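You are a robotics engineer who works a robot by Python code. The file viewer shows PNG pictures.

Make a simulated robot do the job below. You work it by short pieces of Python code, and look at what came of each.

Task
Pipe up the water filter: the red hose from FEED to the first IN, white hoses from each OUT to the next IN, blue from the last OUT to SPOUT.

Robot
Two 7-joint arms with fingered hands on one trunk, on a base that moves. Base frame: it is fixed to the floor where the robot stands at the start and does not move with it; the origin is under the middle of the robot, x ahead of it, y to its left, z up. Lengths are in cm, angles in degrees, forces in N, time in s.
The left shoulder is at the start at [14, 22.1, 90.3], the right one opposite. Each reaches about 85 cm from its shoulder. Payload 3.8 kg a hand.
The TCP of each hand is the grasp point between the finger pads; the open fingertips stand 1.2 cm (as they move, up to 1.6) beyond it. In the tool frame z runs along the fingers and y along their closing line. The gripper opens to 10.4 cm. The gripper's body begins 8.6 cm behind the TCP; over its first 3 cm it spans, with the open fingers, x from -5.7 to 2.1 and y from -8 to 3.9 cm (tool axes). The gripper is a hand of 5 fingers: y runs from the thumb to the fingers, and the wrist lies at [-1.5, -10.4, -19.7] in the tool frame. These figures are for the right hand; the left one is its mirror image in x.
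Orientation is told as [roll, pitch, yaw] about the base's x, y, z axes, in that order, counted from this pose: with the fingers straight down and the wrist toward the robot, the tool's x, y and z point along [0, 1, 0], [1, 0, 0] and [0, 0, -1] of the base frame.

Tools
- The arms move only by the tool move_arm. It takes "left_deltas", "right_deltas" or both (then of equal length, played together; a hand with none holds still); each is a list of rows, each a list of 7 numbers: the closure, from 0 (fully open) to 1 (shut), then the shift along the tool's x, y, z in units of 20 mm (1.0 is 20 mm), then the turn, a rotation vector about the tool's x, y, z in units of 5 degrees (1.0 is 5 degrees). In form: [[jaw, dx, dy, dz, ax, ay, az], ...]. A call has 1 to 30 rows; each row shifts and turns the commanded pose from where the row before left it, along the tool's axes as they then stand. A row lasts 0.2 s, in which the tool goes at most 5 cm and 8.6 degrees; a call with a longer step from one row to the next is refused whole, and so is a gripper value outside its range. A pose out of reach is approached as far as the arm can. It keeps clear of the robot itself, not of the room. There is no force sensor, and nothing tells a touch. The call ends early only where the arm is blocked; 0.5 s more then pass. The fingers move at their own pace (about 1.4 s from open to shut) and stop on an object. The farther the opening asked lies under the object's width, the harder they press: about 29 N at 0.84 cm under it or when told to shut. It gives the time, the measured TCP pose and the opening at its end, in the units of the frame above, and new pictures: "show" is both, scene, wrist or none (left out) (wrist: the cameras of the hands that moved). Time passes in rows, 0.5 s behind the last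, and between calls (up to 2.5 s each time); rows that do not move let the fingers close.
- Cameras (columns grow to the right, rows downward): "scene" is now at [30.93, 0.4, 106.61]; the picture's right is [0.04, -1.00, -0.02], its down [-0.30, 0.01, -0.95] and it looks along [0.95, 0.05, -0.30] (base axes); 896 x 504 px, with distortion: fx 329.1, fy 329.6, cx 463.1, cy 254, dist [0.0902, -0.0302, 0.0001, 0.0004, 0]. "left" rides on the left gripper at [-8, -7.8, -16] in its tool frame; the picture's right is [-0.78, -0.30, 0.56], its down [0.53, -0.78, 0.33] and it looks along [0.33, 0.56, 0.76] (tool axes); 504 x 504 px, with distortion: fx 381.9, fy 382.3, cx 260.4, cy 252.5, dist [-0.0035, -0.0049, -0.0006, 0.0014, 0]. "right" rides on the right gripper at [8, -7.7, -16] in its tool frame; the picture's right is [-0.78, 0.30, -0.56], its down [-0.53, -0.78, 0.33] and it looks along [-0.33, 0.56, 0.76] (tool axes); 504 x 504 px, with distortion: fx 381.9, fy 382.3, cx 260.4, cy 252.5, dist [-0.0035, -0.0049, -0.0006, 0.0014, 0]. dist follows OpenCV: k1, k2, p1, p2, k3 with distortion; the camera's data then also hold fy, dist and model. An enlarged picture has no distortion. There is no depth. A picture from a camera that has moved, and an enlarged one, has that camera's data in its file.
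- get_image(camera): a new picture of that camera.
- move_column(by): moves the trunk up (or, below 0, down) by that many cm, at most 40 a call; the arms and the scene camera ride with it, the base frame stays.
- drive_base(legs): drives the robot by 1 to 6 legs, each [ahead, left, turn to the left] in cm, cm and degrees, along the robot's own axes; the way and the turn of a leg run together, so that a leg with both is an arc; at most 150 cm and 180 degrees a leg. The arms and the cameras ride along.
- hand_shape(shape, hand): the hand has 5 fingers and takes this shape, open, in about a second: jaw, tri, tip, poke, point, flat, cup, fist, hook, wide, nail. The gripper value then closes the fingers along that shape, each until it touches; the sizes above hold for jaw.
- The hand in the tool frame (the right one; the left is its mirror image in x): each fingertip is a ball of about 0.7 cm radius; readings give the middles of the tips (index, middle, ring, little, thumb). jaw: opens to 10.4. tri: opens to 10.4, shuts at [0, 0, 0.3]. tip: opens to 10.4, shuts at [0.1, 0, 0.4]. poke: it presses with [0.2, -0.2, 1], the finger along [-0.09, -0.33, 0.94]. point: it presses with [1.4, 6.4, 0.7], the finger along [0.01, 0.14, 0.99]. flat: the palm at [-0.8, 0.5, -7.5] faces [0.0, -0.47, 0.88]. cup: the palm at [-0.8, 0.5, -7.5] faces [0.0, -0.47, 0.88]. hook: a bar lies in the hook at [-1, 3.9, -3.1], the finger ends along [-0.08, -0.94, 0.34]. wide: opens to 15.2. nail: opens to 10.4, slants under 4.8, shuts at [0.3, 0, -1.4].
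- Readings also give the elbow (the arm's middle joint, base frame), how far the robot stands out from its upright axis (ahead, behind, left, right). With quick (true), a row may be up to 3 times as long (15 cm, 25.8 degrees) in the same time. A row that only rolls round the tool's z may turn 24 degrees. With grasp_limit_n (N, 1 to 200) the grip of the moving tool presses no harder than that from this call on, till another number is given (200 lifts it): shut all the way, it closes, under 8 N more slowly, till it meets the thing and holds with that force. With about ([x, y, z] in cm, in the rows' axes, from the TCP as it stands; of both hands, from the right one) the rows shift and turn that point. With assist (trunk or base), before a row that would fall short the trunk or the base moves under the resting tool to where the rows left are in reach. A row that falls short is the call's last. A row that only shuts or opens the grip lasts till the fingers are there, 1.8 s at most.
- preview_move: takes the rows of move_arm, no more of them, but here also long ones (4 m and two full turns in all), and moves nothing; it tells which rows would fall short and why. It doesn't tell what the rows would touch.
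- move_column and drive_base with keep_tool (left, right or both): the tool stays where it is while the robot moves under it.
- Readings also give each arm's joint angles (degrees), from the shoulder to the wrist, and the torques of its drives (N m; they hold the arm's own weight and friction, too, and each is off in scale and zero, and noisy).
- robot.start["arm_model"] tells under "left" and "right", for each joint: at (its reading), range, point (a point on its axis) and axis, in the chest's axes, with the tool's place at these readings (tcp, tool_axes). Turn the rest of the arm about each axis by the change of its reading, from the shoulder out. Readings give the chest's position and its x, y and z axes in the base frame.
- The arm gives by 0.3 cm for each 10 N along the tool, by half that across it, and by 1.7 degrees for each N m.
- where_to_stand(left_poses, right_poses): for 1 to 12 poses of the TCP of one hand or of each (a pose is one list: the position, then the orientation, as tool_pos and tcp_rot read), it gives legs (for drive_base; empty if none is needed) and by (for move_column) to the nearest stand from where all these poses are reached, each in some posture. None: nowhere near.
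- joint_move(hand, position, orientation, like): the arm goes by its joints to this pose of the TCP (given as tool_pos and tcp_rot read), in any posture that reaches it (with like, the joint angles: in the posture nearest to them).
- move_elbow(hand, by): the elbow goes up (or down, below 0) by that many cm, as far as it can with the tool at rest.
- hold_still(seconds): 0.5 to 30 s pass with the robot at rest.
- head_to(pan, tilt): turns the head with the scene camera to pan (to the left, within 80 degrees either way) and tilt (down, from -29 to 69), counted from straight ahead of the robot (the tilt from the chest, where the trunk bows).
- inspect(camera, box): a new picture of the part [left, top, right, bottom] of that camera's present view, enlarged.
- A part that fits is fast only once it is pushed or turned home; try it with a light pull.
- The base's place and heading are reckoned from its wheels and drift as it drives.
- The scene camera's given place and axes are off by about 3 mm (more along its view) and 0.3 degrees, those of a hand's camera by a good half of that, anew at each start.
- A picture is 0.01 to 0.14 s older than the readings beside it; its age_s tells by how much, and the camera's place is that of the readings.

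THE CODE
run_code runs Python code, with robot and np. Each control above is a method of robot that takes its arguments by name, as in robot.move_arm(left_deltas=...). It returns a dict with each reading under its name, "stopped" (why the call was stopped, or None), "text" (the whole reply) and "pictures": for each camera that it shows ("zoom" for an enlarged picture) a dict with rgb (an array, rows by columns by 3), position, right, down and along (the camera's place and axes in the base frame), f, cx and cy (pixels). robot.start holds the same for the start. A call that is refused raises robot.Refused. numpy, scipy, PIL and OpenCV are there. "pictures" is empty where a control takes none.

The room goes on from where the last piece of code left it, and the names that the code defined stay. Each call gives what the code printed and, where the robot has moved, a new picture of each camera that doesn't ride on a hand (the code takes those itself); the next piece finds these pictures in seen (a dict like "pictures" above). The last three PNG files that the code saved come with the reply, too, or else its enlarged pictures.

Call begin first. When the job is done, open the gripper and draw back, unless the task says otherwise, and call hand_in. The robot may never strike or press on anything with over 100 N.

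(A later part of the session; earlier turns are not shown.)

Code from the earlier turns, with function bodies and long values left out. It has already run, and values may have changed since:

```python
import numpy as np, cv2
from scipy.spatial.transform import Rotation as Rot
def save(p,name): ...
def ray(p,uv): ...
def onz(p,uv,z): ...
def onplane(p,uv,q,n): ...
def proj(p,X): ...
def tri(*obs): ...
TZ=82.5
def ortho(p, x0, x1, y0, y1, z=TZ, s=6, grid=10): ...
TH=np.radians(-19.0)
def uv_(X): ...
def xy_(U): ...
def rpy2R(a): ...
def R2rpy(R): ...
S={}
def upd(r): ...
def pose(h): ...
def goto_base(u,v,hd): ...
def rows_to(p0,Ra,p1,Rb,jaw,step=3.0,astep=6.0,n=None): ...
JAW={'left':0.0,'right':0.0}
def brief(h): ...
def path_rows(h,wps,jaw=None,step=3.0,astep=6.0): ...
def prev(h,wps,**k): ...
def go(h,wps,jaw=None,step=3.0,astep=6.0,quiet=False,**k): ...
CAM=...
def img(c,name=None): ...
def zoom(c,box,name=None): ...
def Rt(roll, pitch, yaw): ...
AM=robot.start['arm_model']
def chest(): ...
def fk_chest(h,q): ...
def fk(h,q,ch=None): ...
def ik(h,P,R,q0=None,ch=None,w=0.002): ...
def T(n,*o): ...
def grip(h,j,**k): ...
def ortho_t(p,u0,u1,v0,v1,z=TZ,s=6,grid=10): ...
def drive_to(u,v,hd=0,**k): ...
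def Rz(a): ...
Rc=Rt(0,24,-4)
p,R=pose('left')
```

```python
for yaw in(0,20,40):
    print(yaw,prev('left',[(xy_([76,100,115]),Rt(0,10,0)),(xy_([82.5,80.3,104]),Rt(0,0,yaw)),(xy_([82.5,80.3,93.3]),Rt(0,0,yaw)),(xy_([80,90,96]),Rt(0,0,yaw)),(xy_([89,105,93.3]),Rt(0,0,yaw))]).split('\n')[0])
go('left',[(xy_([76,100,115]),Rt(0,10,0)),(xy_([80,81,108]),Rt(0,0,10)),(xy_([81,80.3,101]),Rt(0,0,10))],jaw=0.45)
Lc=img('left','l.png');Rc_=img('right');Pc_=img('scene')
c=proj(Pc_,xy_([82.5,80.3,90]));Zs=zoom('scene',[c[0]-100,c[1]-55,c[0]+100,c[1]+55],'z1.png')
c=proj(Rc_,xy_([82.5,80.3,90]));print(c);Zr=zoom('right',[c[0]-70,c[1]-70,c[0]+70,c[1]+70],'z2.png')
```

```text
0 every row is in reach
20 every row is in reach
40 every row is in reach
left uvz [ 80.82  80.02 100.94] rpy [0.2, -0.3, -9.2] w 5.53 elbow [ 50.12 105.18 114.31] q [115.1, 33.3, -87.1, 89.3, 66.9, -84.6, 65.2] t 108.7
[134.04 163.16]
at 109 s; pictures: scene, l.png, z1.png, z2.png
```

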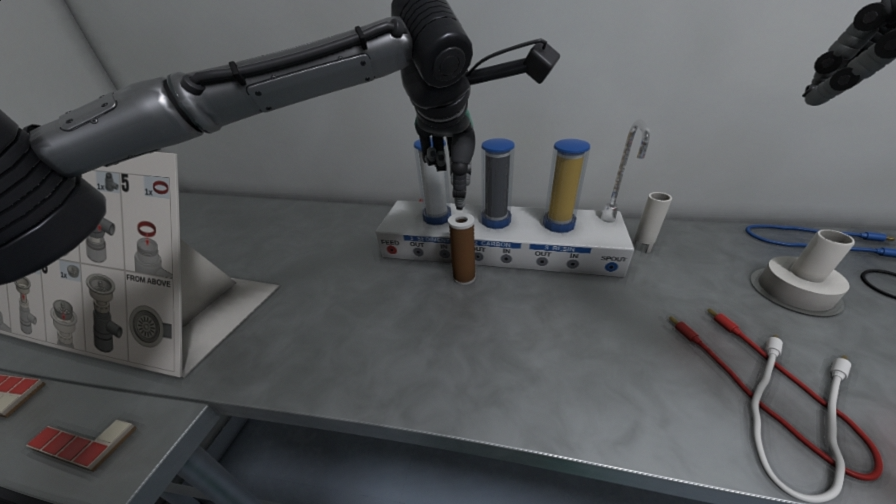

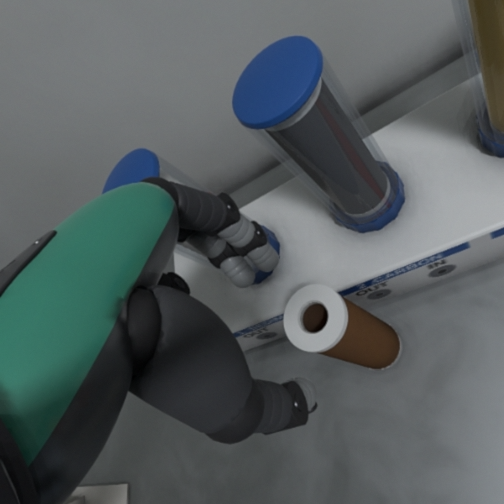

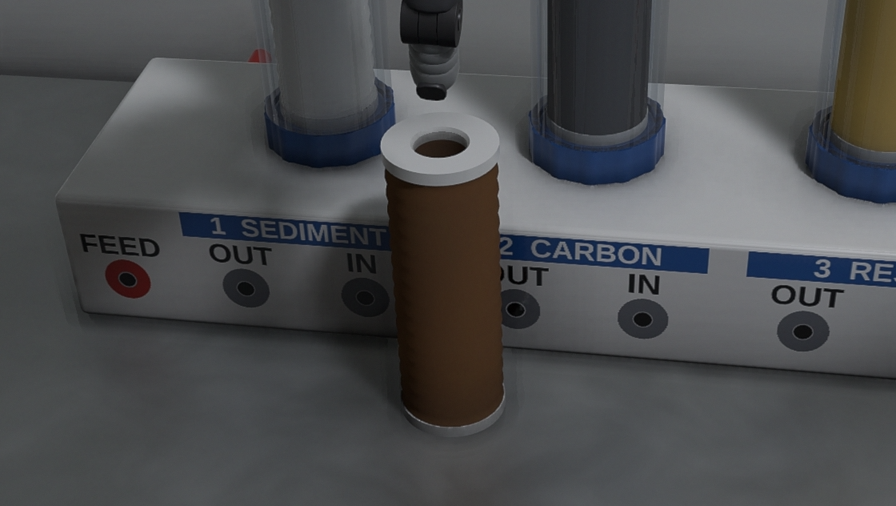

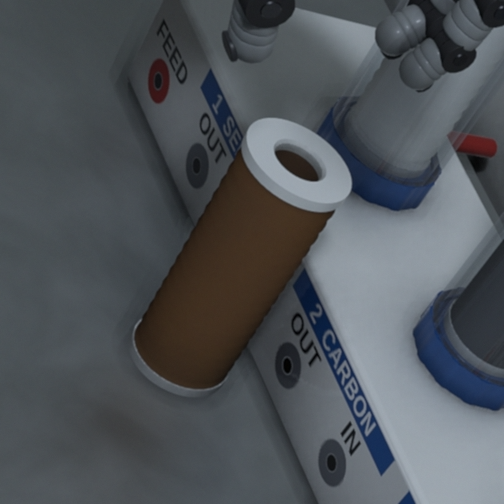

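```python
CT=T('cart top',(Lc,(315,317.5)),(Zs,(441,143)),(Zr,(298,162)))
print('dia',np.linalg.norm(onz(Zs,(380,143),CT[2])-onz(Zs,(501,143),CT[2])))
T('FEED',(Zs,(128,279.5)),(Zr,(158,81)))
T('OUT1',(Zs,(246,289)),(Zr,(196.5,166)),(Lc,(266,335)))
T('OUT2',(Zs,(515,310)),(Zr,(287.5,366)),(Lc,(378.5,294)))
T('IN2',(Zs,(642.5,319.5)),(Zr,(332,463)),(Lc,(442,272)))
T('thumb',(Zs,(434,67)),(Zr,(252,38)))
p,R=pose('left');print(uv_(p+R@np.array(S['left_fingertips'][4])))
```

```text
cart top [82.23 80.33 95.2 ] [0.19, 0.05, 0.15]
dia 4.421161434962341
FEED [85.32 95.24 85.46] [0.05, 0.05]
OUT1 [85.92 90.16 84.97] [0.07, 0.23, 0.2]
OUT2 [85.95 78.28 84.92] [0.01, 0.12, 0.13]
IN2 [85.87 72.87 84.99] [0.04, 0.04, 0.07]
thumb [ 76.86  79.4  101.27] [0.03, 0.03]
[ 77.34  79.41 100.59]
at 109 s; pictures: none, as the robot has not moved
```

```python
CART0=uv_(CT)
Rk=Rt(0,0,10)
go('left',[(xy_([82.2,80.3,99]),Rk)],jaw=0.38,step=1.0)
go('left',[(xy_([82.2,80.3,93.3]),Rk)],step=1.0)
img('left','l0.png')
grip('left',1.0,grasp_limit_n=7);print(S['left_width'],S['left_fingertips'])
go('left',[(xy_([82.0,80.3,94.8]),Rk)],step=0.5)
img('left','l.png');img('right','r.png')
```

```text
left uvz [82.44 80.4  98.97] rpy [0.2, -0.1, -8.7] w 6.33 elbow [ 50.37 104.73 113.52] q [112.9, 32.5, -87.8, 86.7, 65.2, -82.3, 64.6] t 109.9
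left uvz [82.08 80.36 93.37] rpy [-0.3, 0.2, -9.3] w 6.33 elbow [ 50.53 105.66 110.94] q [107.5, 34.2, -89.4, 90.0, 60.6, -78.2, 68.0] t 111.5
3.61 [[-0.99, 2.48, 0.36], [0.85, 2.51, 0.47], [2.53, -0.69, -5.97], [3.65, -0.82, -6.58], [-0.03, -2.73, 0.23]]
left uvz [81.9  80.36 94.8 ] rpy [-0.3, 0.2, -8.8] w 3.63 elbow [ 50.79 105.16 111.9 ] q [108.5, 33.9, -89.0, 89.8, 61.6, -79.5, 67.9] t 114.5
at 114 s; pictures: scene, l0.png, l.png, r.png
```

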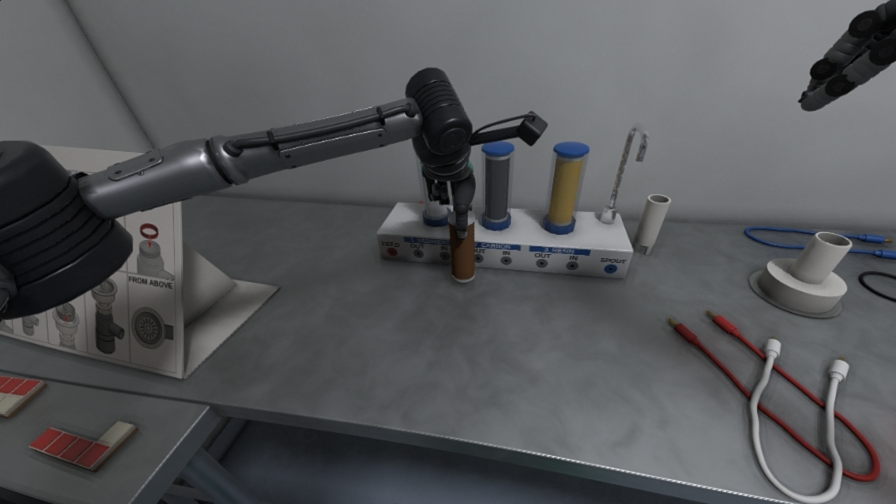

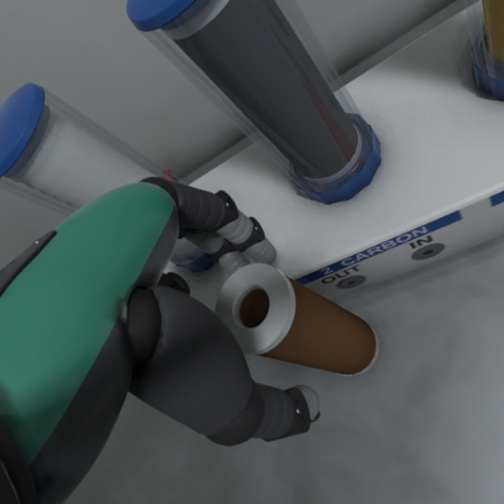

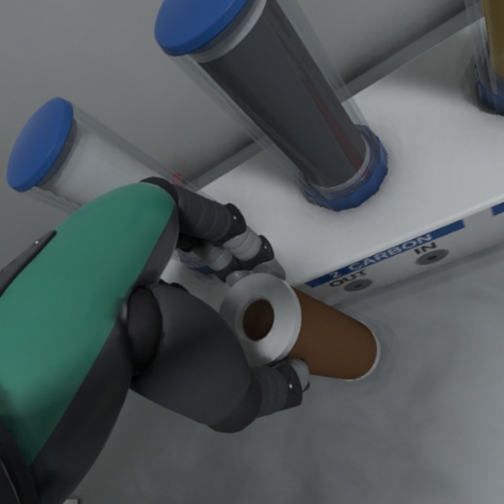

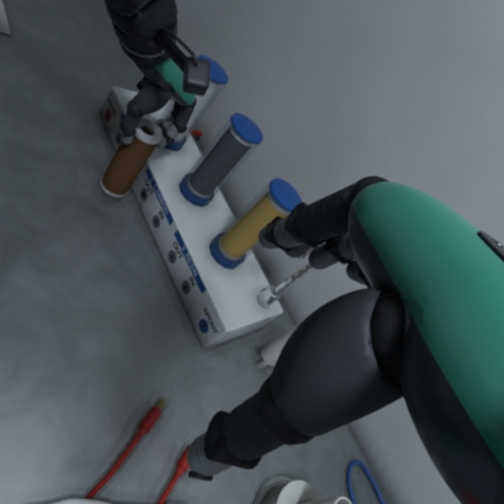

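```python
Rk2=Rt(0,0,20)
go('left',[(xy_([80,80.3,95]),Rk),(xy_([80,98,95]),Rk2)],step=1.5)
go('left',[(xy_([82,105,95]),Rk2),(xy_([88,106,94.5]),Rk2)],step=1.2)
img('left','l0.png')
A=img('scene');c=proj(A,xy_([88,106,90]));Zs=zoom('scene',[c[0]-100,c[1]-55,c[0]+100,c[1]+55],'z1.png')
```

```text
left uvz [80.17 97.99 95.16] rpy [0.3, 0.3, 0.9] w 3.63 elbow [ 43.15 114.29 111.08] q [108.9, 57.1, -88.8, 97.1, 62.4, -77.9, 61.5] t 117.6
left uvz [ 88.01 105.9   94.7 ] rpy [0.1, -0.3, 0.9] w 3.63 elbow [ 46.12 112.03 110.63] q [107.0, 49.8, -88.0, 69.7, 66.2, -68.0, 43.1] t 120.7
at 121 s; pictures: scene, l0.png, z1.png
```

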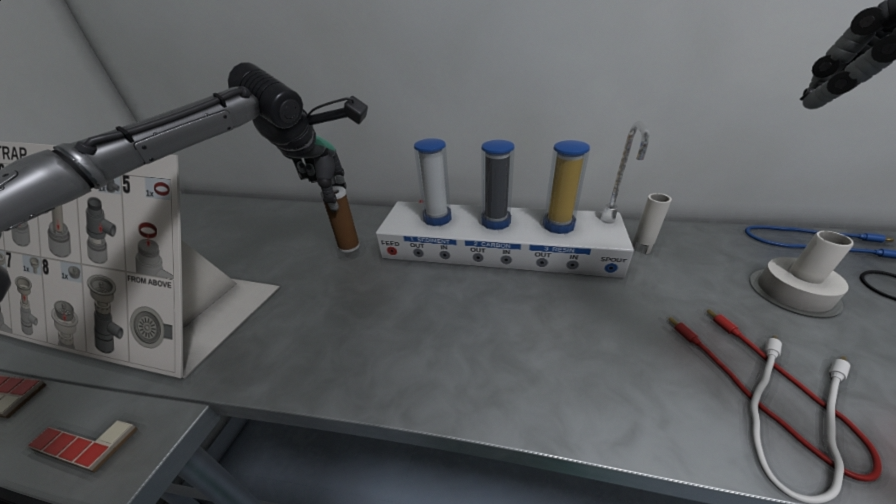

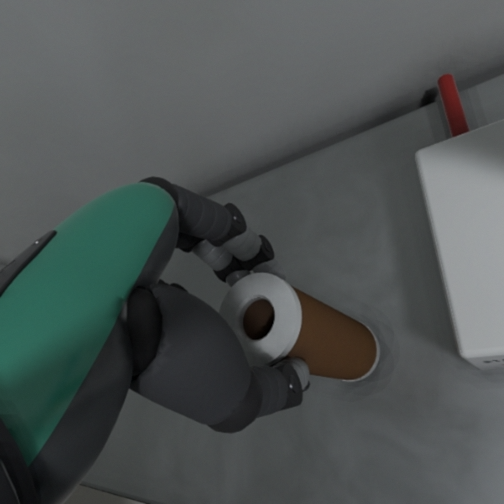

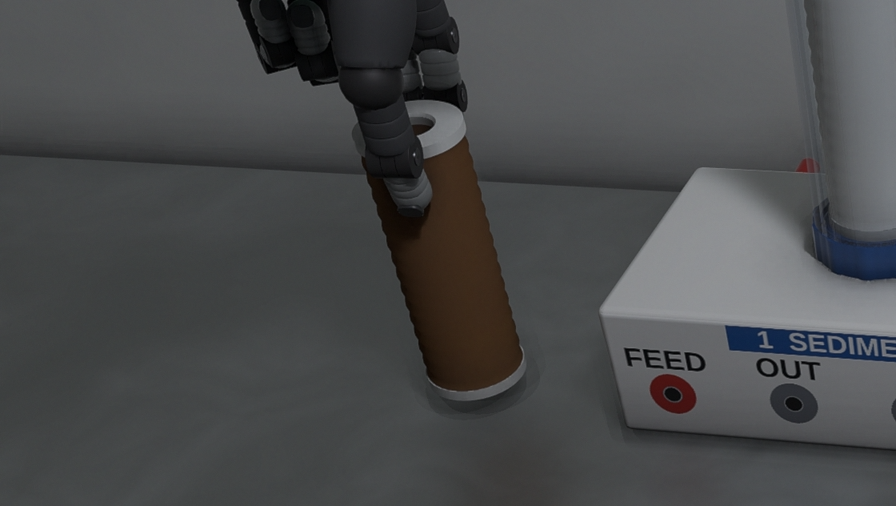

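```python
Lc=img('left')
Xt=T('top',(Lc,(259,319)),(Zs,(409,127)));print('bottom',uv_(onz(Zs,(476,366),Xt[2]-12.6)))
go('left',[(xy_([88,106,93.25]),Rk2)],step=0.4)
upd(robot.move_arm(left_deltas=[[j,0,0,0,0,0,0] for j in(0.68,0.64,0.6,0.55,0.5,0.45,0.4,0.35)]));JAW['left']=0.35
img('left','l0.png')
go('left',[(xy_([88,106,101]),Rk2)],step=1.2)
go('left',[(xy_([75,95,106]),Rt(0,-10,20))])
```

```text
top [ 87.63 105.41  96.22] [0.04, 0.04]
bottom [ 88.53 106.26  83.62]
left uvz [ 88.12 106.01  93.36] rpy [0.2, -0.5, 1.0] w 3.64 elbow [ 46.07 112.17 110.01] q [105.7, 50.1, -88.1, 70.2, 65.4, -66.8, 43.9] t 121.6
left uvz [ 88.06 106.07 100.95] rpy [-0.2, 0.2, 0.9] w 6.66 elbow [ 46.64 110.98 112.95] q [112.9, 47.1, -86.3, 64.7, 69.5, -74.0, 38.3] t 126.5
left uvz [ 75.07  94.93 106.  ] rpy [-0.2, -9.9, 1.5] w 6.66 elbow [ 40.71 115.61 114.29] q [119.4, 60.4, -84.9, 112.3, 61.5, -89.4, 68.5] t 128.2
at 128 s; pictures: scene, l0.png
```

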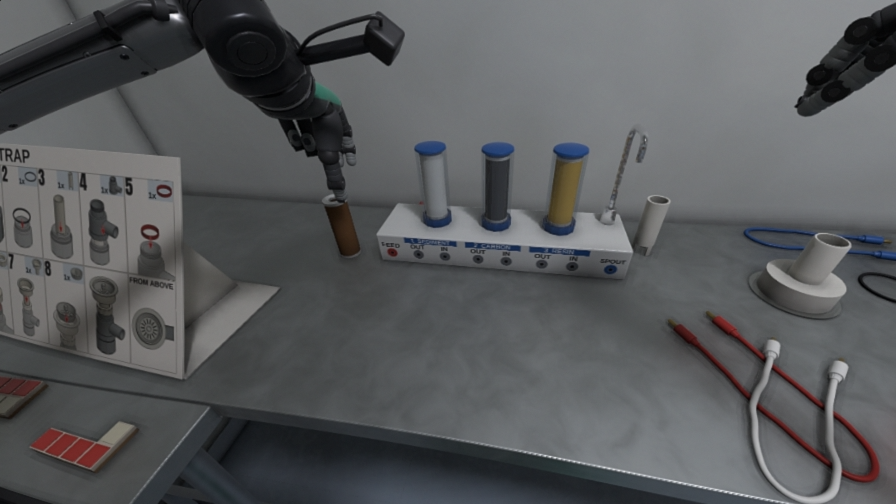

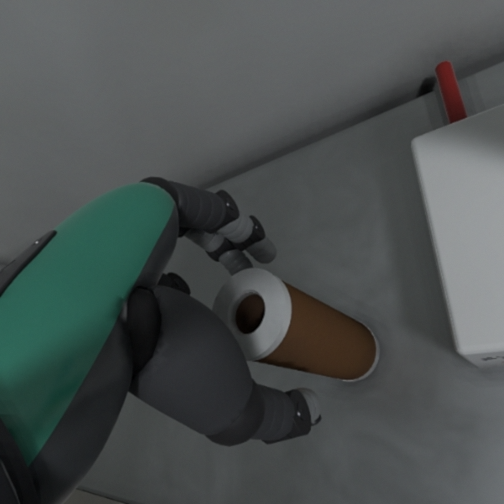

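```python
def plugR(h,head,tilt,mode='index',roll=0):
    ph=TH+np.radians(head);f=np.array([np.cos(ph),np.sin(ph),0]);Z=np.array([0,0,1.]);a=np.radians(tilt)
    z=np.sin(a)*f-np.cos(a)*Z;i=np.cos(a)*f+np.sin(a)*Z
    if mode!='index': i=-i
    x=i if h=='right' else -i
    R=np.array([x,np.cross(z,x),z]).T
    return Rot.from_rotvec(f*np.radians(roll)).as_matrix()@R
CH={0:(10.5,92.2,27.6),7:(6.8,100.3,20),15:(3.0,109.7,12),25:(-0.3,120.3,5.1)}
def chest_at(u,v,col,hd=0):
    dx,z,b=CH[col];Rb=Rot.from_euler('z',TH+np.radians(hd)).as_matrix()
    return xy_([u,v,0])+Rb@np.array([dx,0,z]),Rb@Rot.from_euler('y',b,degrees=True).as_matrix()
def ikbest(h,P,R,ch=None):
    best=None;rg=np.array(AM[h]['range'])
    for q0 in([90,40,-60,80,60,-80,40],[70,30,-40,60,0,-40,100],[70,30,-40,60,100,-60,-60],[80,40,-80,80,30,-60,120]):
        q,e,a=ik(h,P,R,q0,ch,w=0.004);m=np.min(np.minimum(q-rg[:,0],rg[:,1]-q))
        sc=e+a*.3-min(m,20)*0.01
        if best is None or sc<best[0]: best=(sc,q,e,a,m)
    _,q,e,a,m=best;el=uv_(fk(h,q,ch)[2][3])
    return 'e%.1f/%.0f m%.0f q%s el%s'%(e,a,m,np.round(q).astype(int),np.round(el).astype(int))
for col in(7,15):
  for v in(46,54):
    ch=chest_at(19,v,col);print('col',col,'v',v)
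    for n,U,hd in[('pick',[74,46,83.5],27),('FEED',[84.5,95.5,85],0),('IN2',[84.5,72.8,85],0),('SPOUT',[84.5,54.5,85],0)]:
        print('  ',n,ikbest('left',xy_(U),plugR('left',hd,35),ch))
```

```text
col 7 v 46
   pick e6.0/12 m1 q[ 132  -22 -129   45  106 -114  171] el[ 55  55 107]
   FEED e0.0/0 m31 q[ 93  72 -67  97  38 -84 125] el[41 95 97]
   IN2 e0.0/0 m4 q[  95   46  -69  104   31 -111  142] el[51 87 94]
   SPOUT e0.0/0 m1 q[ 113   17  -92   88   49 -114  163] el[ 58  74 101]
col 7 v 54
   pick e6.3/14 m1 q[ 128  -22 -116   44   94 -114  171] el[ 55  63 106]
   FEED e0.0/0 m21 q[ 93  65 -67 103  35 -94 132] el[ 44 102  96]
   IN2 e0.0/0 m1 q[ 105   35  -82  100   39 -114  153] el[55 90 97]
   SPOUT e0.0/0 m1 q[ 114    2  -93   74   52 -114  164] el[ 59  74 101]
col 15 v 46
   pick e5.4/6 m1 q[  91  -22  -93   29   48 -114  171] el[ 51  54 104]
   FEED e0.0/0 m40 q[ 81  64 -76  85  32 -73 132] el[ 40  93 104]
   IN2 e0.0/0 m16 q[ 82  42 -77  92  26 -99 147] el[ 48  85 101]
   SPOUT e0.0/0 m6 q[  84   12  -79   75   24 -109  154] el[ 54  71 100]
col 15 v 54
   pick e5.3/10 m1 q[  87  -22  -83   36   36 -114  171] el[ 51  62 102]
   FEED e0.0/0 m32 q[ 81  59 -76  91  30 -83 139] el[ 43 100 103]
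   IN2 e0.0/0 m10 q[  82   30  -78   88   25 -105  151] el[ 51  88 100]
   SPOUT e0.0/0 m7 q[  85   -3  -80   60   24 -108  155] el[ 54  72 101]
at 128 s; pictures: none, as the robot has not moved
```

```python
go('left',[(xy_([70,100,110]),Rt(0,-10,10))])
drive_to(19,50)
upd(robot.hand_shape(shape='tip',hand='right'));upd(robot.hand_shape(shape='tip',hand='left'));JAW['left']=JAW['right']=0
r=upd(robot.head_to(pan=0,tilt=28));P6=r['pictures']['scene']
for U,hd in[([74,46,83.5],27),([74,46,95],27),([75,62,85],0),([75,70,85],-10),([75,75,85],0)]:
    print(U,hd,ikbest('right',xy_(U),plugR('right',hd,35)))
brief('left');brief('right')
```

```text
left uvz [ 69.95  99.97 110.01] rpy [-0.1, -9.9, -9.1] w 6.66 elbow [ 34.15 118.93 112.92] q [122.0, 75.1, -78.3, 117.8, 72.4, -85.4, 50.1] t 129.4
base [18.8  50.26] 0.6000000000000014 [58.3, 35.2, 56.4, 57.2]
[74, 46, 83.5] 27 e0.0/0 m9 q[  77   28  -83  112   20 -106  149] el[51 17 98]
[74, 46, 95] 27 e0.0/0 m1 q[  90   28  -77  115   34 -114  145] el[ 53  18 104]
[75, 62, 85] 0 e0.1/0 m1 q[  91  -20  -94   54   42 -114  171] el[ 52  42 104]
[75, 70, 85] -10 e5.9/11 m1 q[  86  -22  -84   53   33 -114  171] el[ 51  42 102]
[75, 75, 85] 0 e7.6/11 m1 q[  88  -22  -88   58   35 -110  171] el[ 51  42 103]
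left uvz [ 70.74  81.42 110.14] rpy [-0.1, -10.0, -9.0] w 9.97 elbow [ 35.3  100.19 113.44] q [122.0, 75.0, -78.4, 117.7, 72.4, -85.5, 50.2] t 134.4
right uvz [ 65.12  28.01 115.02] rpy [0.2, -15.2, 26.4] w 10.41 elbow [ 36.85   1.18 108.94] q [86.8, 73.3, -31.5, 113.8, 106.8, -79.4, -0.1] t 134.4
at 134 s; pictures: scene
```

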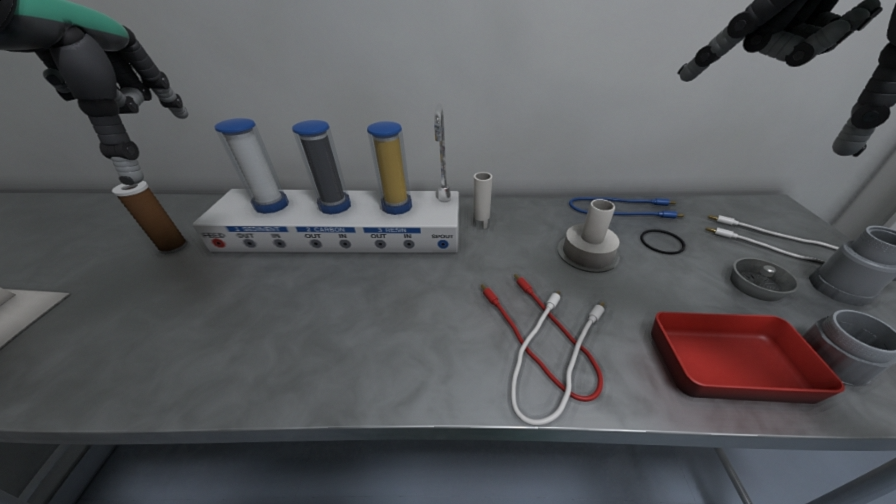

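```python
def zoom_at(c,X,half=5.0,name=None,p=None):
    p=p or img(c);uv=proj(p,X);d=(np.array(X)-p['position'])@p['along'];r=max(half*p['f']/d,42)
    H,W=p['rgb'].shape[:2];rx=r*W/H if 0 else r
    box=[max(0,uv[0]-rx),max(0,uv[1]-r),min(W,uv[0]+rx),min(H,uv[1]+r)]
    return zoom(c,box,name)
def plugview(cams,U,half=5,z=None,s=50,name='o.png'):
    z=TZ+0.8 if z is None else z;ims=[];Z=[]
    for c in cams:
        Zc=zoom_at(c,xy_([U[0],U[1],z]),half*1.2);Z.append(Zc)
        u0,v0=round(U[0]),round(U[1])
        ims.append(ortho_t(Zc,u0-half,u0+half,v0-half,v0+half,z=z,s=s,grid=1))
    save(np.hstack(ims),name);return Z
upd(robot.hand_shape(shape='tri',hand='right'))
RA=plugR('right',27,5,'little')
print(prev('right',[(xy_([72,42,100]),RA),(xy_([74,46,84]),RA),(xy_([74,85,86]),plugR('right',-10,5,'little'))]).split('\n')[0])
go('right',[(xy_([70,40,105]),RA),(xy_([74,45,92]),RA)],jaw=0.6)
Zs=plugview(['right','scene'],[74,46])
img('right','r.png')
```

```text
right hand would fall short: row 9 (row 9: joint 2 at its end (1 is at the shoulder); short by 6.4 cm and 6.0 degrees; no clear posture reaches the last pose from here; it does with the base 7.1 cm ahead and 7.1 to the left; it does with the tool turned by [8.0, -29.0, 2.0] degrees about the base axes; with assist the robot looks for a place from which the rows are in reach)
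right uvz [73.93 44.89 91.99] rpy [-4.9, -0.1, 98.1] w 4.17 elbow [ 52.57  17.94 101.77] q [83.0, 26.4, -54.6, 74.4, 100.5, -95.1, -72.0] t 139.6
at 140 s; pictures: scene, o.png, r.png
```

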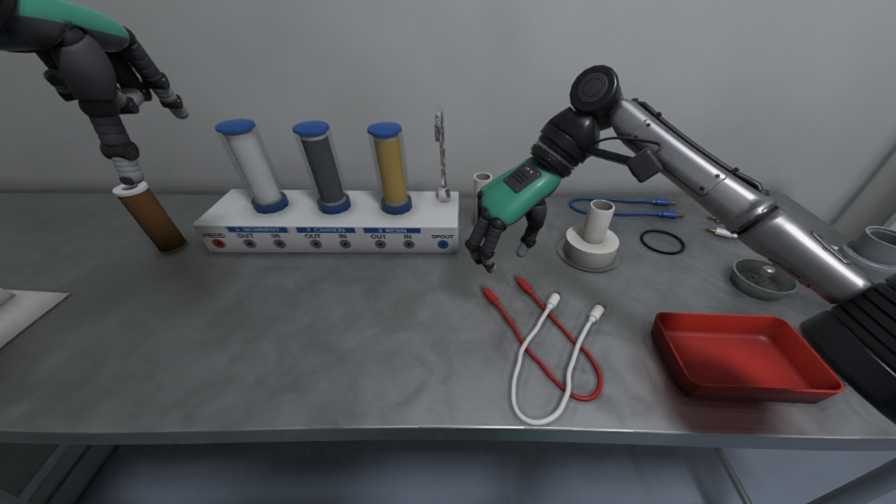

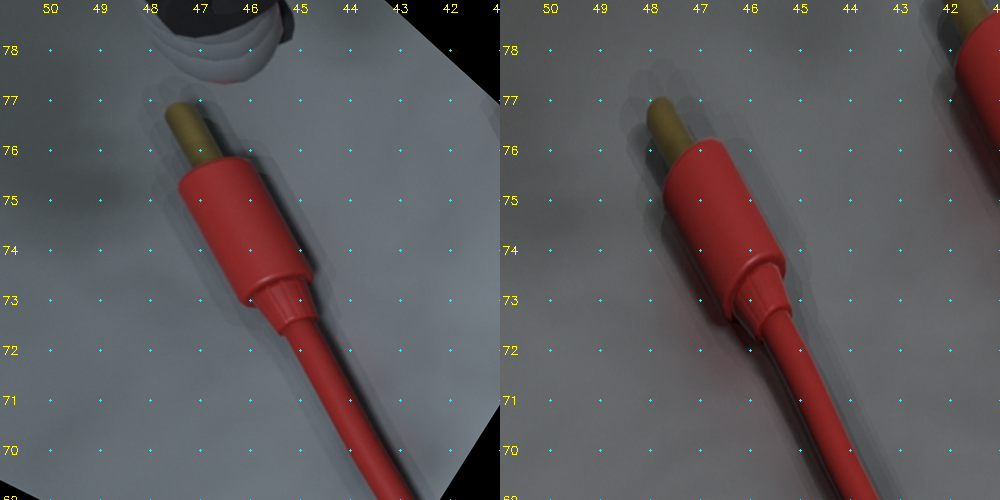

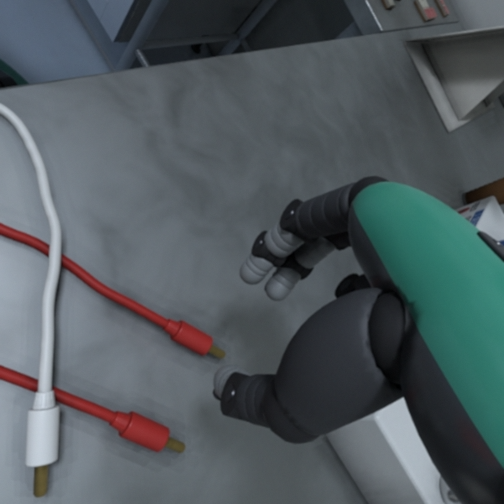

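```python
def nudge(h,d,n=1,jaw=None,**k):
    p,R=pose(h);dd=R.T@xy_(d)/n/2.0
    if jaw is not None: JAW[h]=jaw
    return upd(robot.move_arm(**{h+'_deltas':[[float(JAW[h])]+[float(x) for x in dd]+[0,0,0]]*n},**k))
def tips(h):
    p,R=pose(h);return np.array([uv_(p+R@np.array(t)) for t in S[h+'_fingertips']])
RA=plugR('right',27,2,'little')
go('right',[(xy_([74.45,46.25,87]),RA)],jaw=0.68,step=1.5)
go('right',[(xy_([74.45,46.25,84.4]),RA)],step=0.8)
for i in range(7):
    nudge('right',[0,0,-0.2]);t=tips('right');print(uv_(pose('right')[0]),t[[0,1,4],2],S['right_joint torques'])
    if i>=1 and t[[0,1,4],2].min()<82.8: break
img('right','r.png')
```

```text
right uvz [74.51 46.25 86.96] rpy [-2.0, 0.0, 97.8] w 3.35 elbow [ 52.9   19.85 100.18] q [80.3, 22.5, -56.9, 68.5, 97.7, -93.2, -74.7] t 140.9
right uvz [74.45 46.32 84.51] rpy [-2.1, 0.0, 97.8] w 3.35 elbow [52.23 19.78 99.21] q [78.0, 22.6, -57.3, 68.3, 96.5, -91.4, -76.4] t 142.2
[74.46 46.19 84.16] [83.79 83.77 83.87] [15.43, -0.61, 7.92, 3.43, 0.78, 0.38, 0.04]
[74.59 46.34 84.07] [83.7  83.68 83.78] [15.49, 0.13, 8.03, 3.91, 0.79, 0.34, 0.06]
[74.48 46.23 83.86] [83.49 83.47 83.57] [15.32, -0.49, 7.88, 3.58, 0.78, 0.39, 0.03]
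[74.54 46.2  83.64] [83.27 83.25 83.35] [15.27, -0.51, 7.8, 3.65, 0.77, 0.43, 0.07]
[74.61 46.2  83.45] [83.08 83.06 83.16] [14.97, 0.58, 8.04, 4.01, 0.79, 0.45, 0.12]
[74.48 46.19 83.19] [82.82 82.8  82.9 ] [15.13, -0.65, 7.96, 3.79, 0.79, 0.45, 0.06]
[74.5  46.11 83.1 ] [82.73 82.71 82.81] [14.24, -0.43, 7.45, 3.36, 0.55, 0.52, 0.01]
at 147 s; pictures: scene, r.png
```

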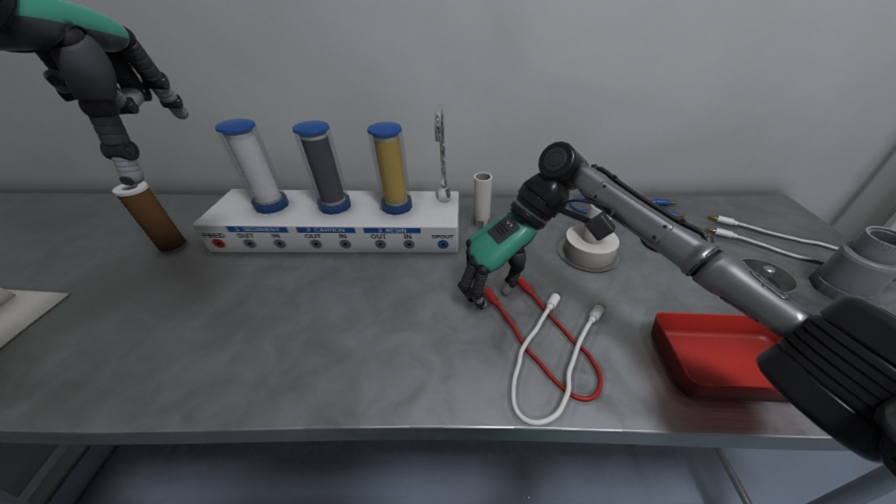

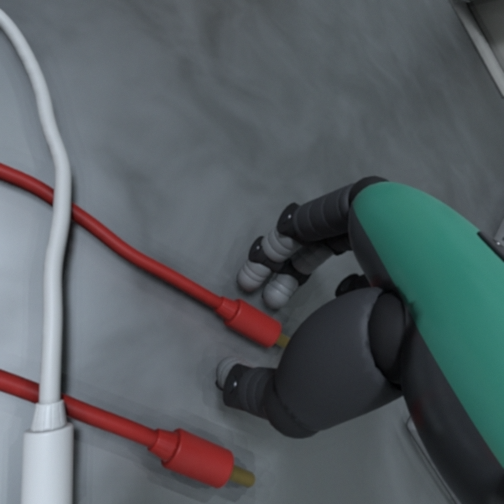

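```python
TZ=82.15
nudge('right',[0,0,0.28])
grip('right',1.0,grasp_limit_n=12);print(S['right_width'],S['right_fingertips']);brief('right')
img('right','r0.png')
nudge('right',[0,0,2.5],n=4);print(S['right_width'],S['right_fingertips']);brief('right')
img('right','r.png')
p,R=pose('right');zoom_at('scene',p,6,'z.png')
for U,hd in[([74,70,85],0),([74,75,85],-15),([72,80,85],-20)]:
    print(U,prev('right',[(xy_(U),plugR('right',hd,10,'little'))]).split('\n')[0])
```

```text
0.97 [[0.93, 1.09, 0.43], [-0.88, 0.94, 0.37], [-2.53, -0.67, -5.51], [-3.53, -0.82, -6.19], [0.0, -1.61, 0.29]]
right uvz [74.5  46.13 83.39] rpy [-2.1, 0.0, 97.8] w 0.97 elbow [51.97 20.32 98.62] q [77.0, 22.4, -57.5, 67.8, 95.9, -90.8, -77.3] t 148.7
0.94 [[0.84, 1.04, 0.38], [-0.84, 0.89, 0.43], [-2.52, -0.73, -6.41], [-3.59, -0.83, -6.95], [0.09, -1.42, 0.31]]
right uvz [74.3  46.2  85.77] rpy [-2.1, 0.0, 97.7] w 0.94 elbow [52.53 19.47 99.83] q [79.6, 23.1, -57.8, 69.0, 97.9, -92.0, -75.4] t 149.9
[74, 70, 85] every row is in reach
[74, 75, 85] every row is in reach
[72, 80, 85] every row is in reach
at 150 s; pictures: scene, r0.png, r.png, z.png
```

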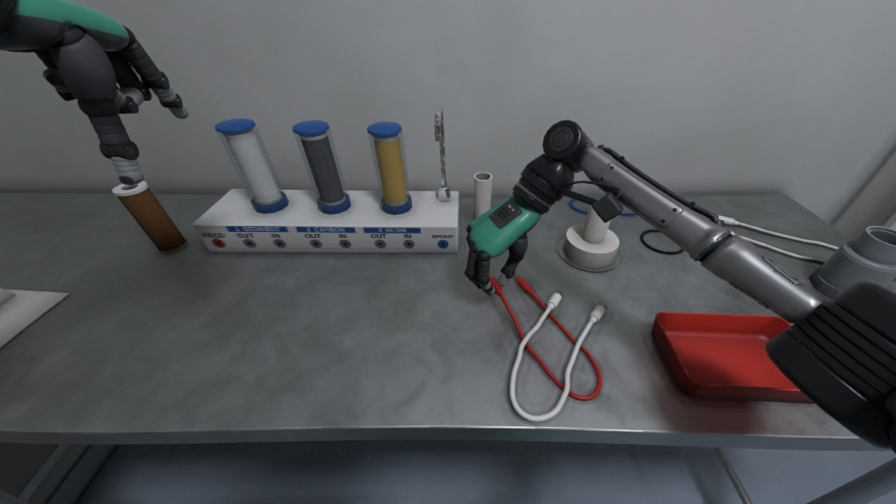

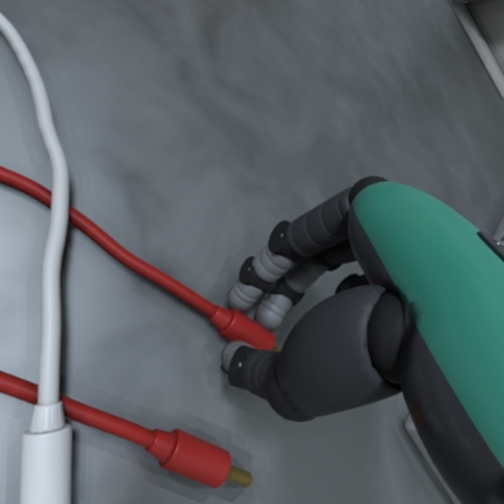

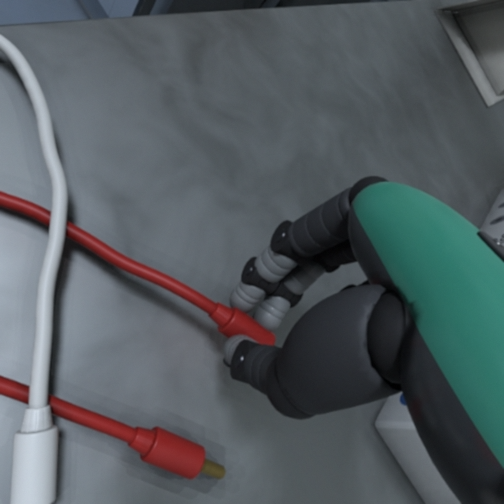

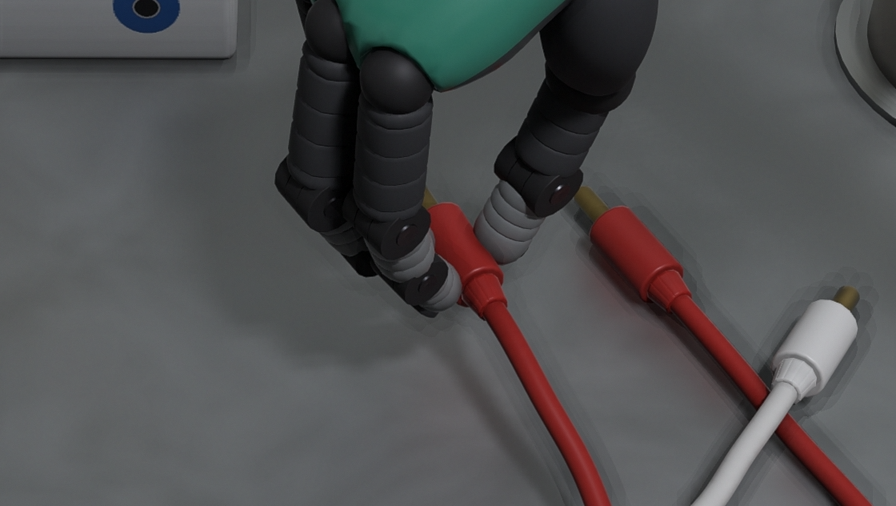

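```python
go('right',[(xy_([78,52,84.8]),plugR('right',27,5,'little')),(xy_([78,62,84.8]),plugR('right',20,8,'little'))],step=1.2)
img('right','r.png')
```

```text
right uvz [78.16 62.   84.87] rpy [-8.2, 0.4, 91.5] w 0.81 elbow [ 54.34  31.83 101.63] q [85.3, -0.9, -62.4, 46.7, 90.4, -77.4, -72.8] t 153.5
at 154 s; pictures: scene, r.png
```

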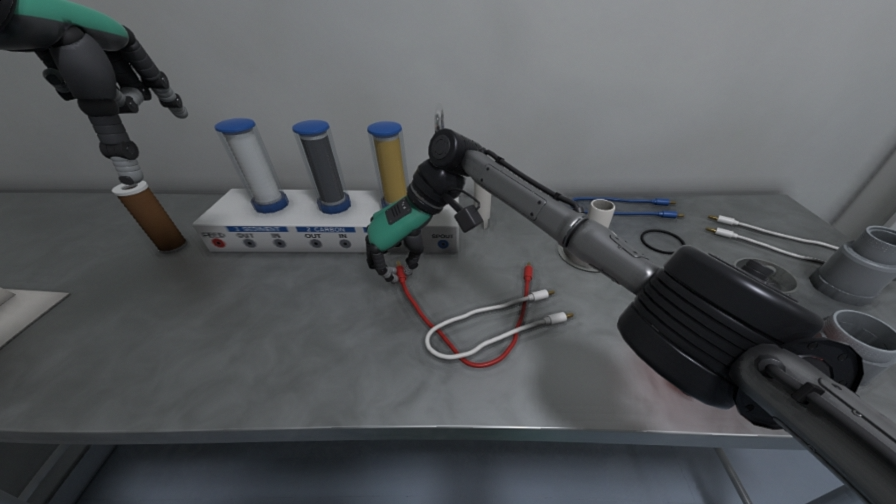

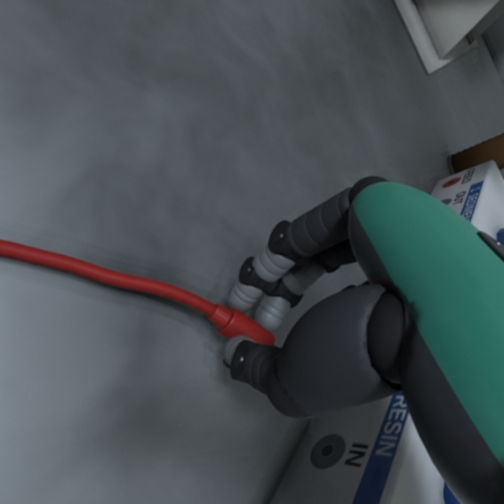

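```python
print(S['right_fingertips'])
zoom('right',[190,260,310,380],'z0.png')
go('right',[(xy_([76,72,84.6]),plugR('right',0,5,'little'))],step=1.2)
print(S['right_fingertips'])
zoom('right',[190,260,310,380],'z1.png')
p,R=pose('right');zoom_at('scene',p,6,'z.png')
```

```text
[[0.91, 1.02, 0.47], [-0.91, 0.97, 0.4], [-2.46, -0.4, -6.56], [-3.7, -0.51, -6.99], [0.03, -1.35, 0.31]]
right uvz [75.92 72.07 84.58] rpy [-4.8, -0.5, 71.0] w 0.82 elbow [ 54.18  36.88 104.63] q [92.3, -10.3, -80.8, 43.4, 96.8, -58.6, -44.1] t 155.8
[[0.91, 1.02, 0.47], [-0.91, 0.97, 0.4], [-2.46, -0.4, -6.56], [-3.7, -0.51, -6.99], [0.03, -1.35, 0.31]]
at 156 s; pictures: scene, z0.png, z1.png, z.png
```

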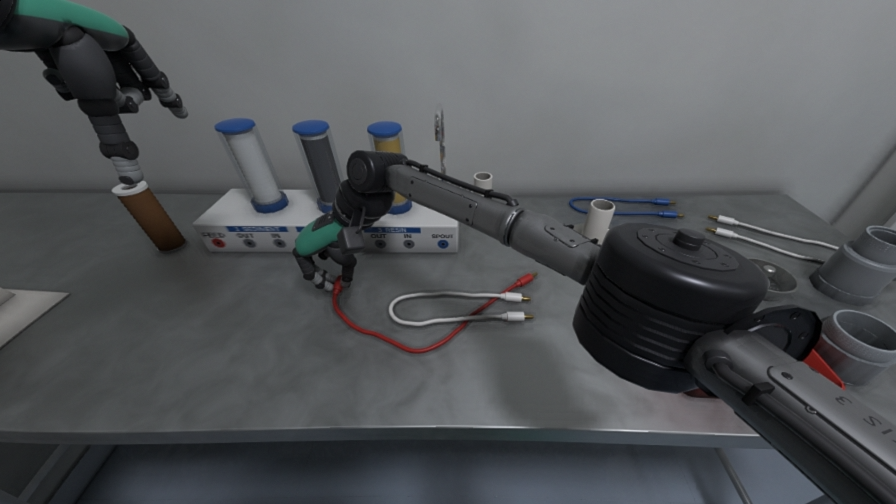

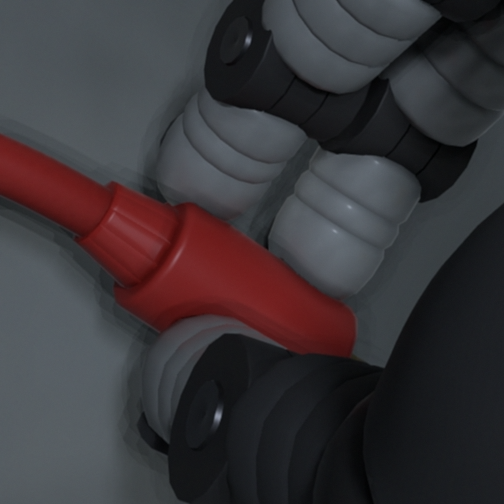

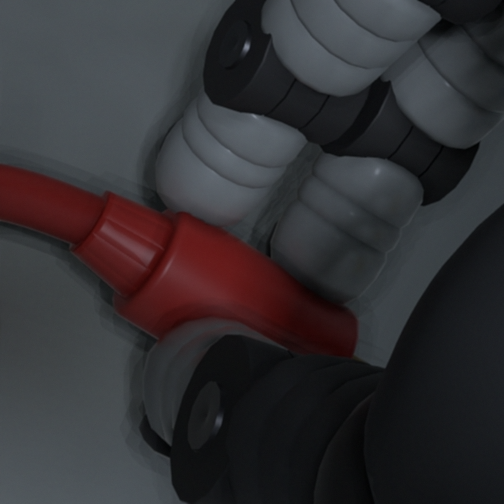

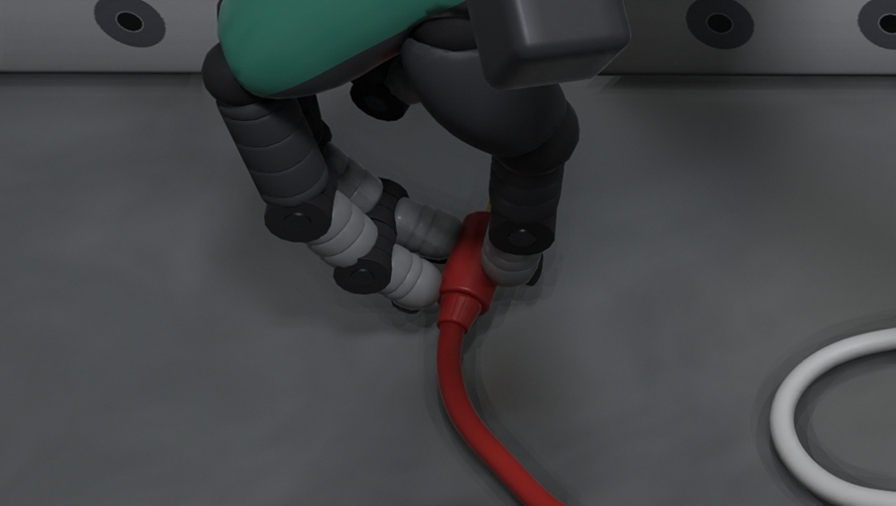

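```python
for U,hd in[([72,84,85],-10),([70,86,85],-10),([70,88,85],-15)]:
    print(U,prev('right',[(xy_(U),plugR('right',hd,8,'little'))]).split('\n')[0])
go('right',[(xy_([72,80,84.6]),plugR('right',-5,8,'little'))],step=1.2)
```

```text
[72, 84, 85] right hand would fall short: row 1 (row 1: joint 2 at its end (1 is at the shoulder); short by 4.8 cm and 4.0 degrees; no clear posture reaches the last pose from here; it does with the base 10.0 cm ahead and 0.0 to the left; it does with the tool turned by [26.0, -14.0, 4.0] degrees about the base axes; with assist the robot looks for a place from which the rows are in reach)
[70, 86, 85] right hand would fall short: row 2 (row 2: joint 2 at its end (1 is at the shoulder); short by 6.4 cm and 5.0 degrees; no clear posture reaches the last pose from here; it does with the base 7.1 cm ahead and 7.1 to the left; it does with the tool turned by [26.0, -14.0, 4.0] degrees about the base axes; with assist the robot looks for a place from which the rows are in reach)
[70, 88, 85] right hand would fall short: row 2 (row 2: joint 2 at its end (1 is at the shoulder); short by 8.5 cm and 8.0 degrees; no clear posture reaches the last pose from here; it does with the base 7.1 cm ahead and 7.1 to the left; it does with the tool turned by [5.0, -29.0, 3.0] degrees about the base axes; with assist the robot looks for a place from which the rows are in reach)
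right uvz [72.   80.07 84.58] rpy [-8.1, 0.3, 65.9] w 0.0 elbow [ 51.99  42.1  105.78] q [94.4, -21.6, -86.8, 39.7, 90.6, -52.0, -29.3] t 160.3
at 160 s; pictures: scene
```

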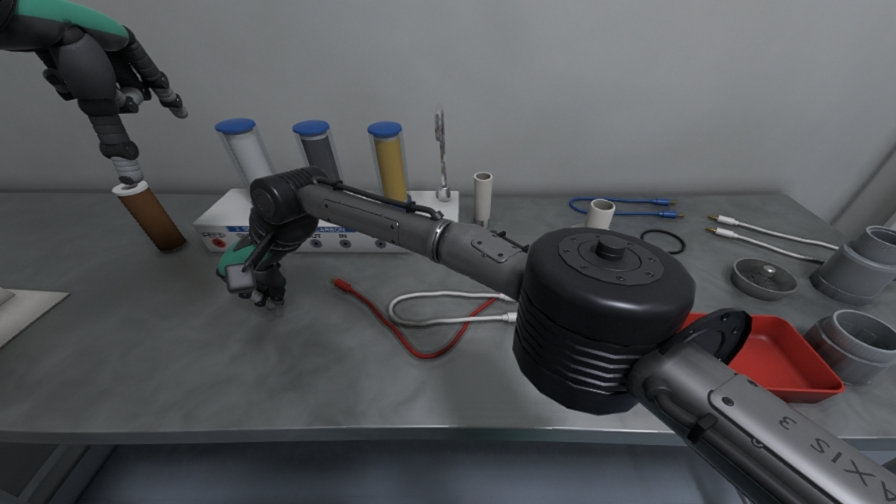

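```python
nudge('right',[0,0,6],n=3)
RA=plugR('right',45,2,'little')
print(prev('right',[(xy_([74,68,92]),RA),(xy_([76,72,83.5]),RA)]).split('\n')[0])
print(ikbest('right',xy_([76,72,83.3]),plugR('right',50,30)))
print(ikbest('left',xy_([76,72,83.3]),plugR('left',50,5,'little')))
go('right',[(xy_([70,62,95]),plugR('right',30,5,'little'))],jaw=0.65)
Zs=plugview(['right','scene'],[76,72])
```

```text
right hand would fall short: row 2, 3, 4 (row 2: joint 2 at its end (1 is at the shoulder); short by 0.6 cm and 3.0 degrees; no clear posture reaches the last pose from here; it does with the base 10.0 cm ahead and 0.0 to the left and the trunk moved by -15.0; with assist the robot looks for a place from which the rows are in reach)
e0.0/0 m10 q[ 84 -13 -87  67  25 -88 131] el[ 52  38 101]
e0.0/0 m40 q[ 72  61 -64 104  72 -56  -2] el[ 41  97 102]
right uvz [69.9  62.13 95.08] rpy [-5.0, 0.2, 100.6] w 3.32 elbow [ 55.65  26.95 109.23] q [101.3, 9.4, -78.6, 67.8, 115.2, -78.3, -63.3] t 163.2
at 163 s; pictures: scene, o.png
```

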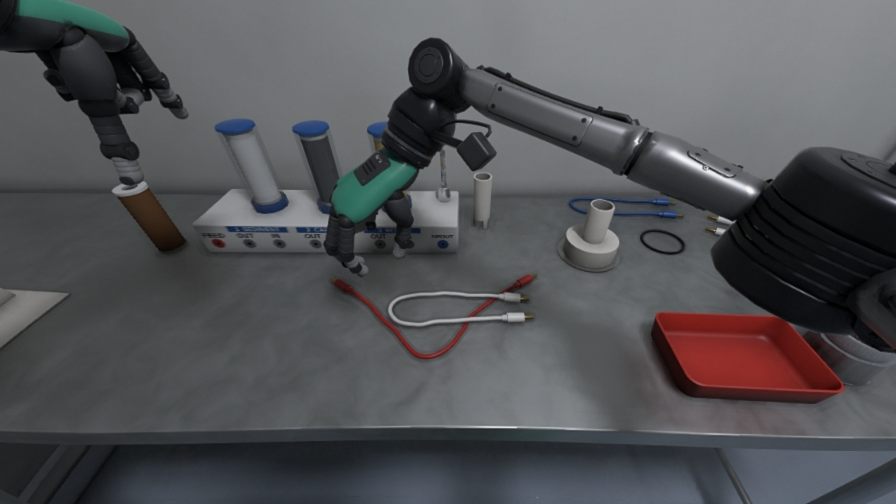

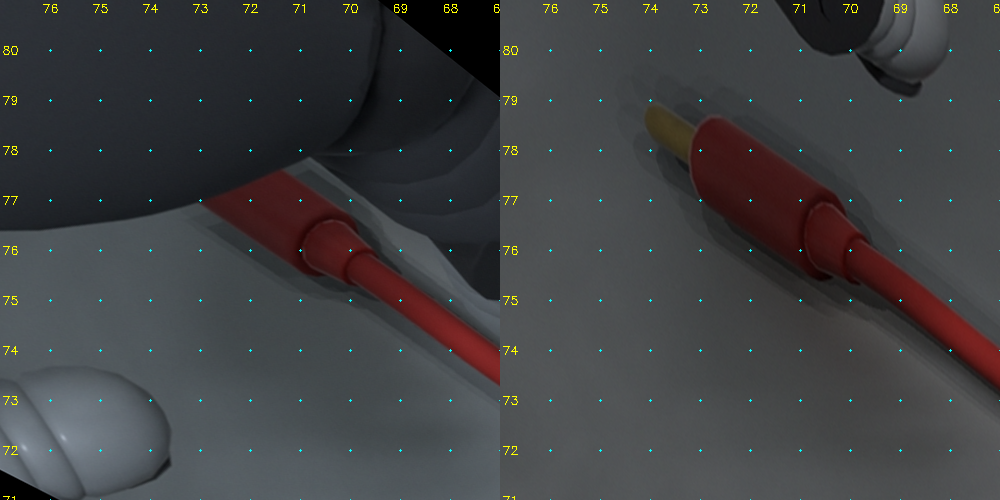

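```python
def campose(h,cpos,target,roll):
    # tool pose whose camera stands at cpos and looks at target; roll about the view axis
    c,C=CAM[h];U,_,Vt=np.linalg.svd(C);C=U@Vt
    a=np.array(target,float)-cpos;a/=np.linalg.norm(a)
    r=np.cross(a,[0,0,1.]);r/=np.linalg.norm(r);d=np.cross(a,r)
    W=np.array([r,d,a]).T@Rot.from_euler('z',roll,degrees=True).as_matrix()
    R=W@C.T;return cpos-R@c,R
upd(robot.hand_shape(shape='tip',hand='right'))
RD=plugR('right',54,35)
print(prev('right',[(xy_([66,55,100]),plugR('right',100,10)),(xy_([72,64,92]),RD),(xy_([77,71.5,83.5]),RD)]).split('\n')[0])
print(ikbest('right',xy_([77,71.5,83.3]),RD))
for roll in(-90,-60,-30,0,30,60,90,120):
    p,R=campose('left',xy_([68,102,102]),xy_([77,72,84]),roll)
    print(roll,uv_(p),R2rpy(R),'wrist',uv_(p+R@np.array([1.5,-10.4,-19.7])),ikbest('left',p,R))
```

```text
every row is in reach
e0.0/0 m15 q[ 83  -8 -87  73  21 -82 132] el[ 53  36 100]
-90 [69.44 84.87 92.76] [-96.94  32.26 -25.58] wrist [ 60.87 105.36  95.03] e0.0/0 m22 q[ 24  34  26  84 102 -93  50] el[33 90 87]
-60 [69.46 85.83 91.18] [-83.79   9.35 -36.  ] wrist [ 65.52 107.68  93.5 ] e0.0/0 m18 q[ 34  42  11  66 113 -97  13] el[36 93 90]
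-30 [70.37 86.84 89.94] [-66.73 -10.25 -51.35] wrist [ 70.76 108.72  94.39] e0.0/0 m21 q[  89   60 -100   45   -3   94  137] el[ 42  97 105]
0 [71.92 87.65 89.37] [-43.28 -23.37 -73.48] wrist [ 75.19 108.2   97.46] e0.0/0 m6 q[  93   46 -106   22   -5  109  109] el[ 47  92 105]
30 [73.71 88.04 89.62] [ -14.83  -25.77 -100.72] wrist [ 77.62 106.27 101.9 ] e0.1/0 m3 q[  98   41 -111   17  -11  112   82] el[ 49  90 106]
60 [75.25 87.89 90.63] [  11.16  -16.4  -125.46] wrist [ 77.4  103.44 106.51] e0.0/0 m15 q[ 107   51 -109   40  -25  100   60] el[ 46  94 110]
90 [76.12 87.26 92.12] [  30.51    1.15 -143.29] wrist [ 74.58 100.46 110.06] e0.0/0 m20 q[ 92  61 -71  62 -53  95  49] el[ 42  97 107]
120 [76.1  86.31 93.7 ] [  44.85   23.03 -155.42] wrist [ 69.93  98.15 111.6 ] e0.0/0 m21 q[  63   62  -30   81  107  -94 -147] el[ 39  98 102]
at 164 s; pictures: scene
```

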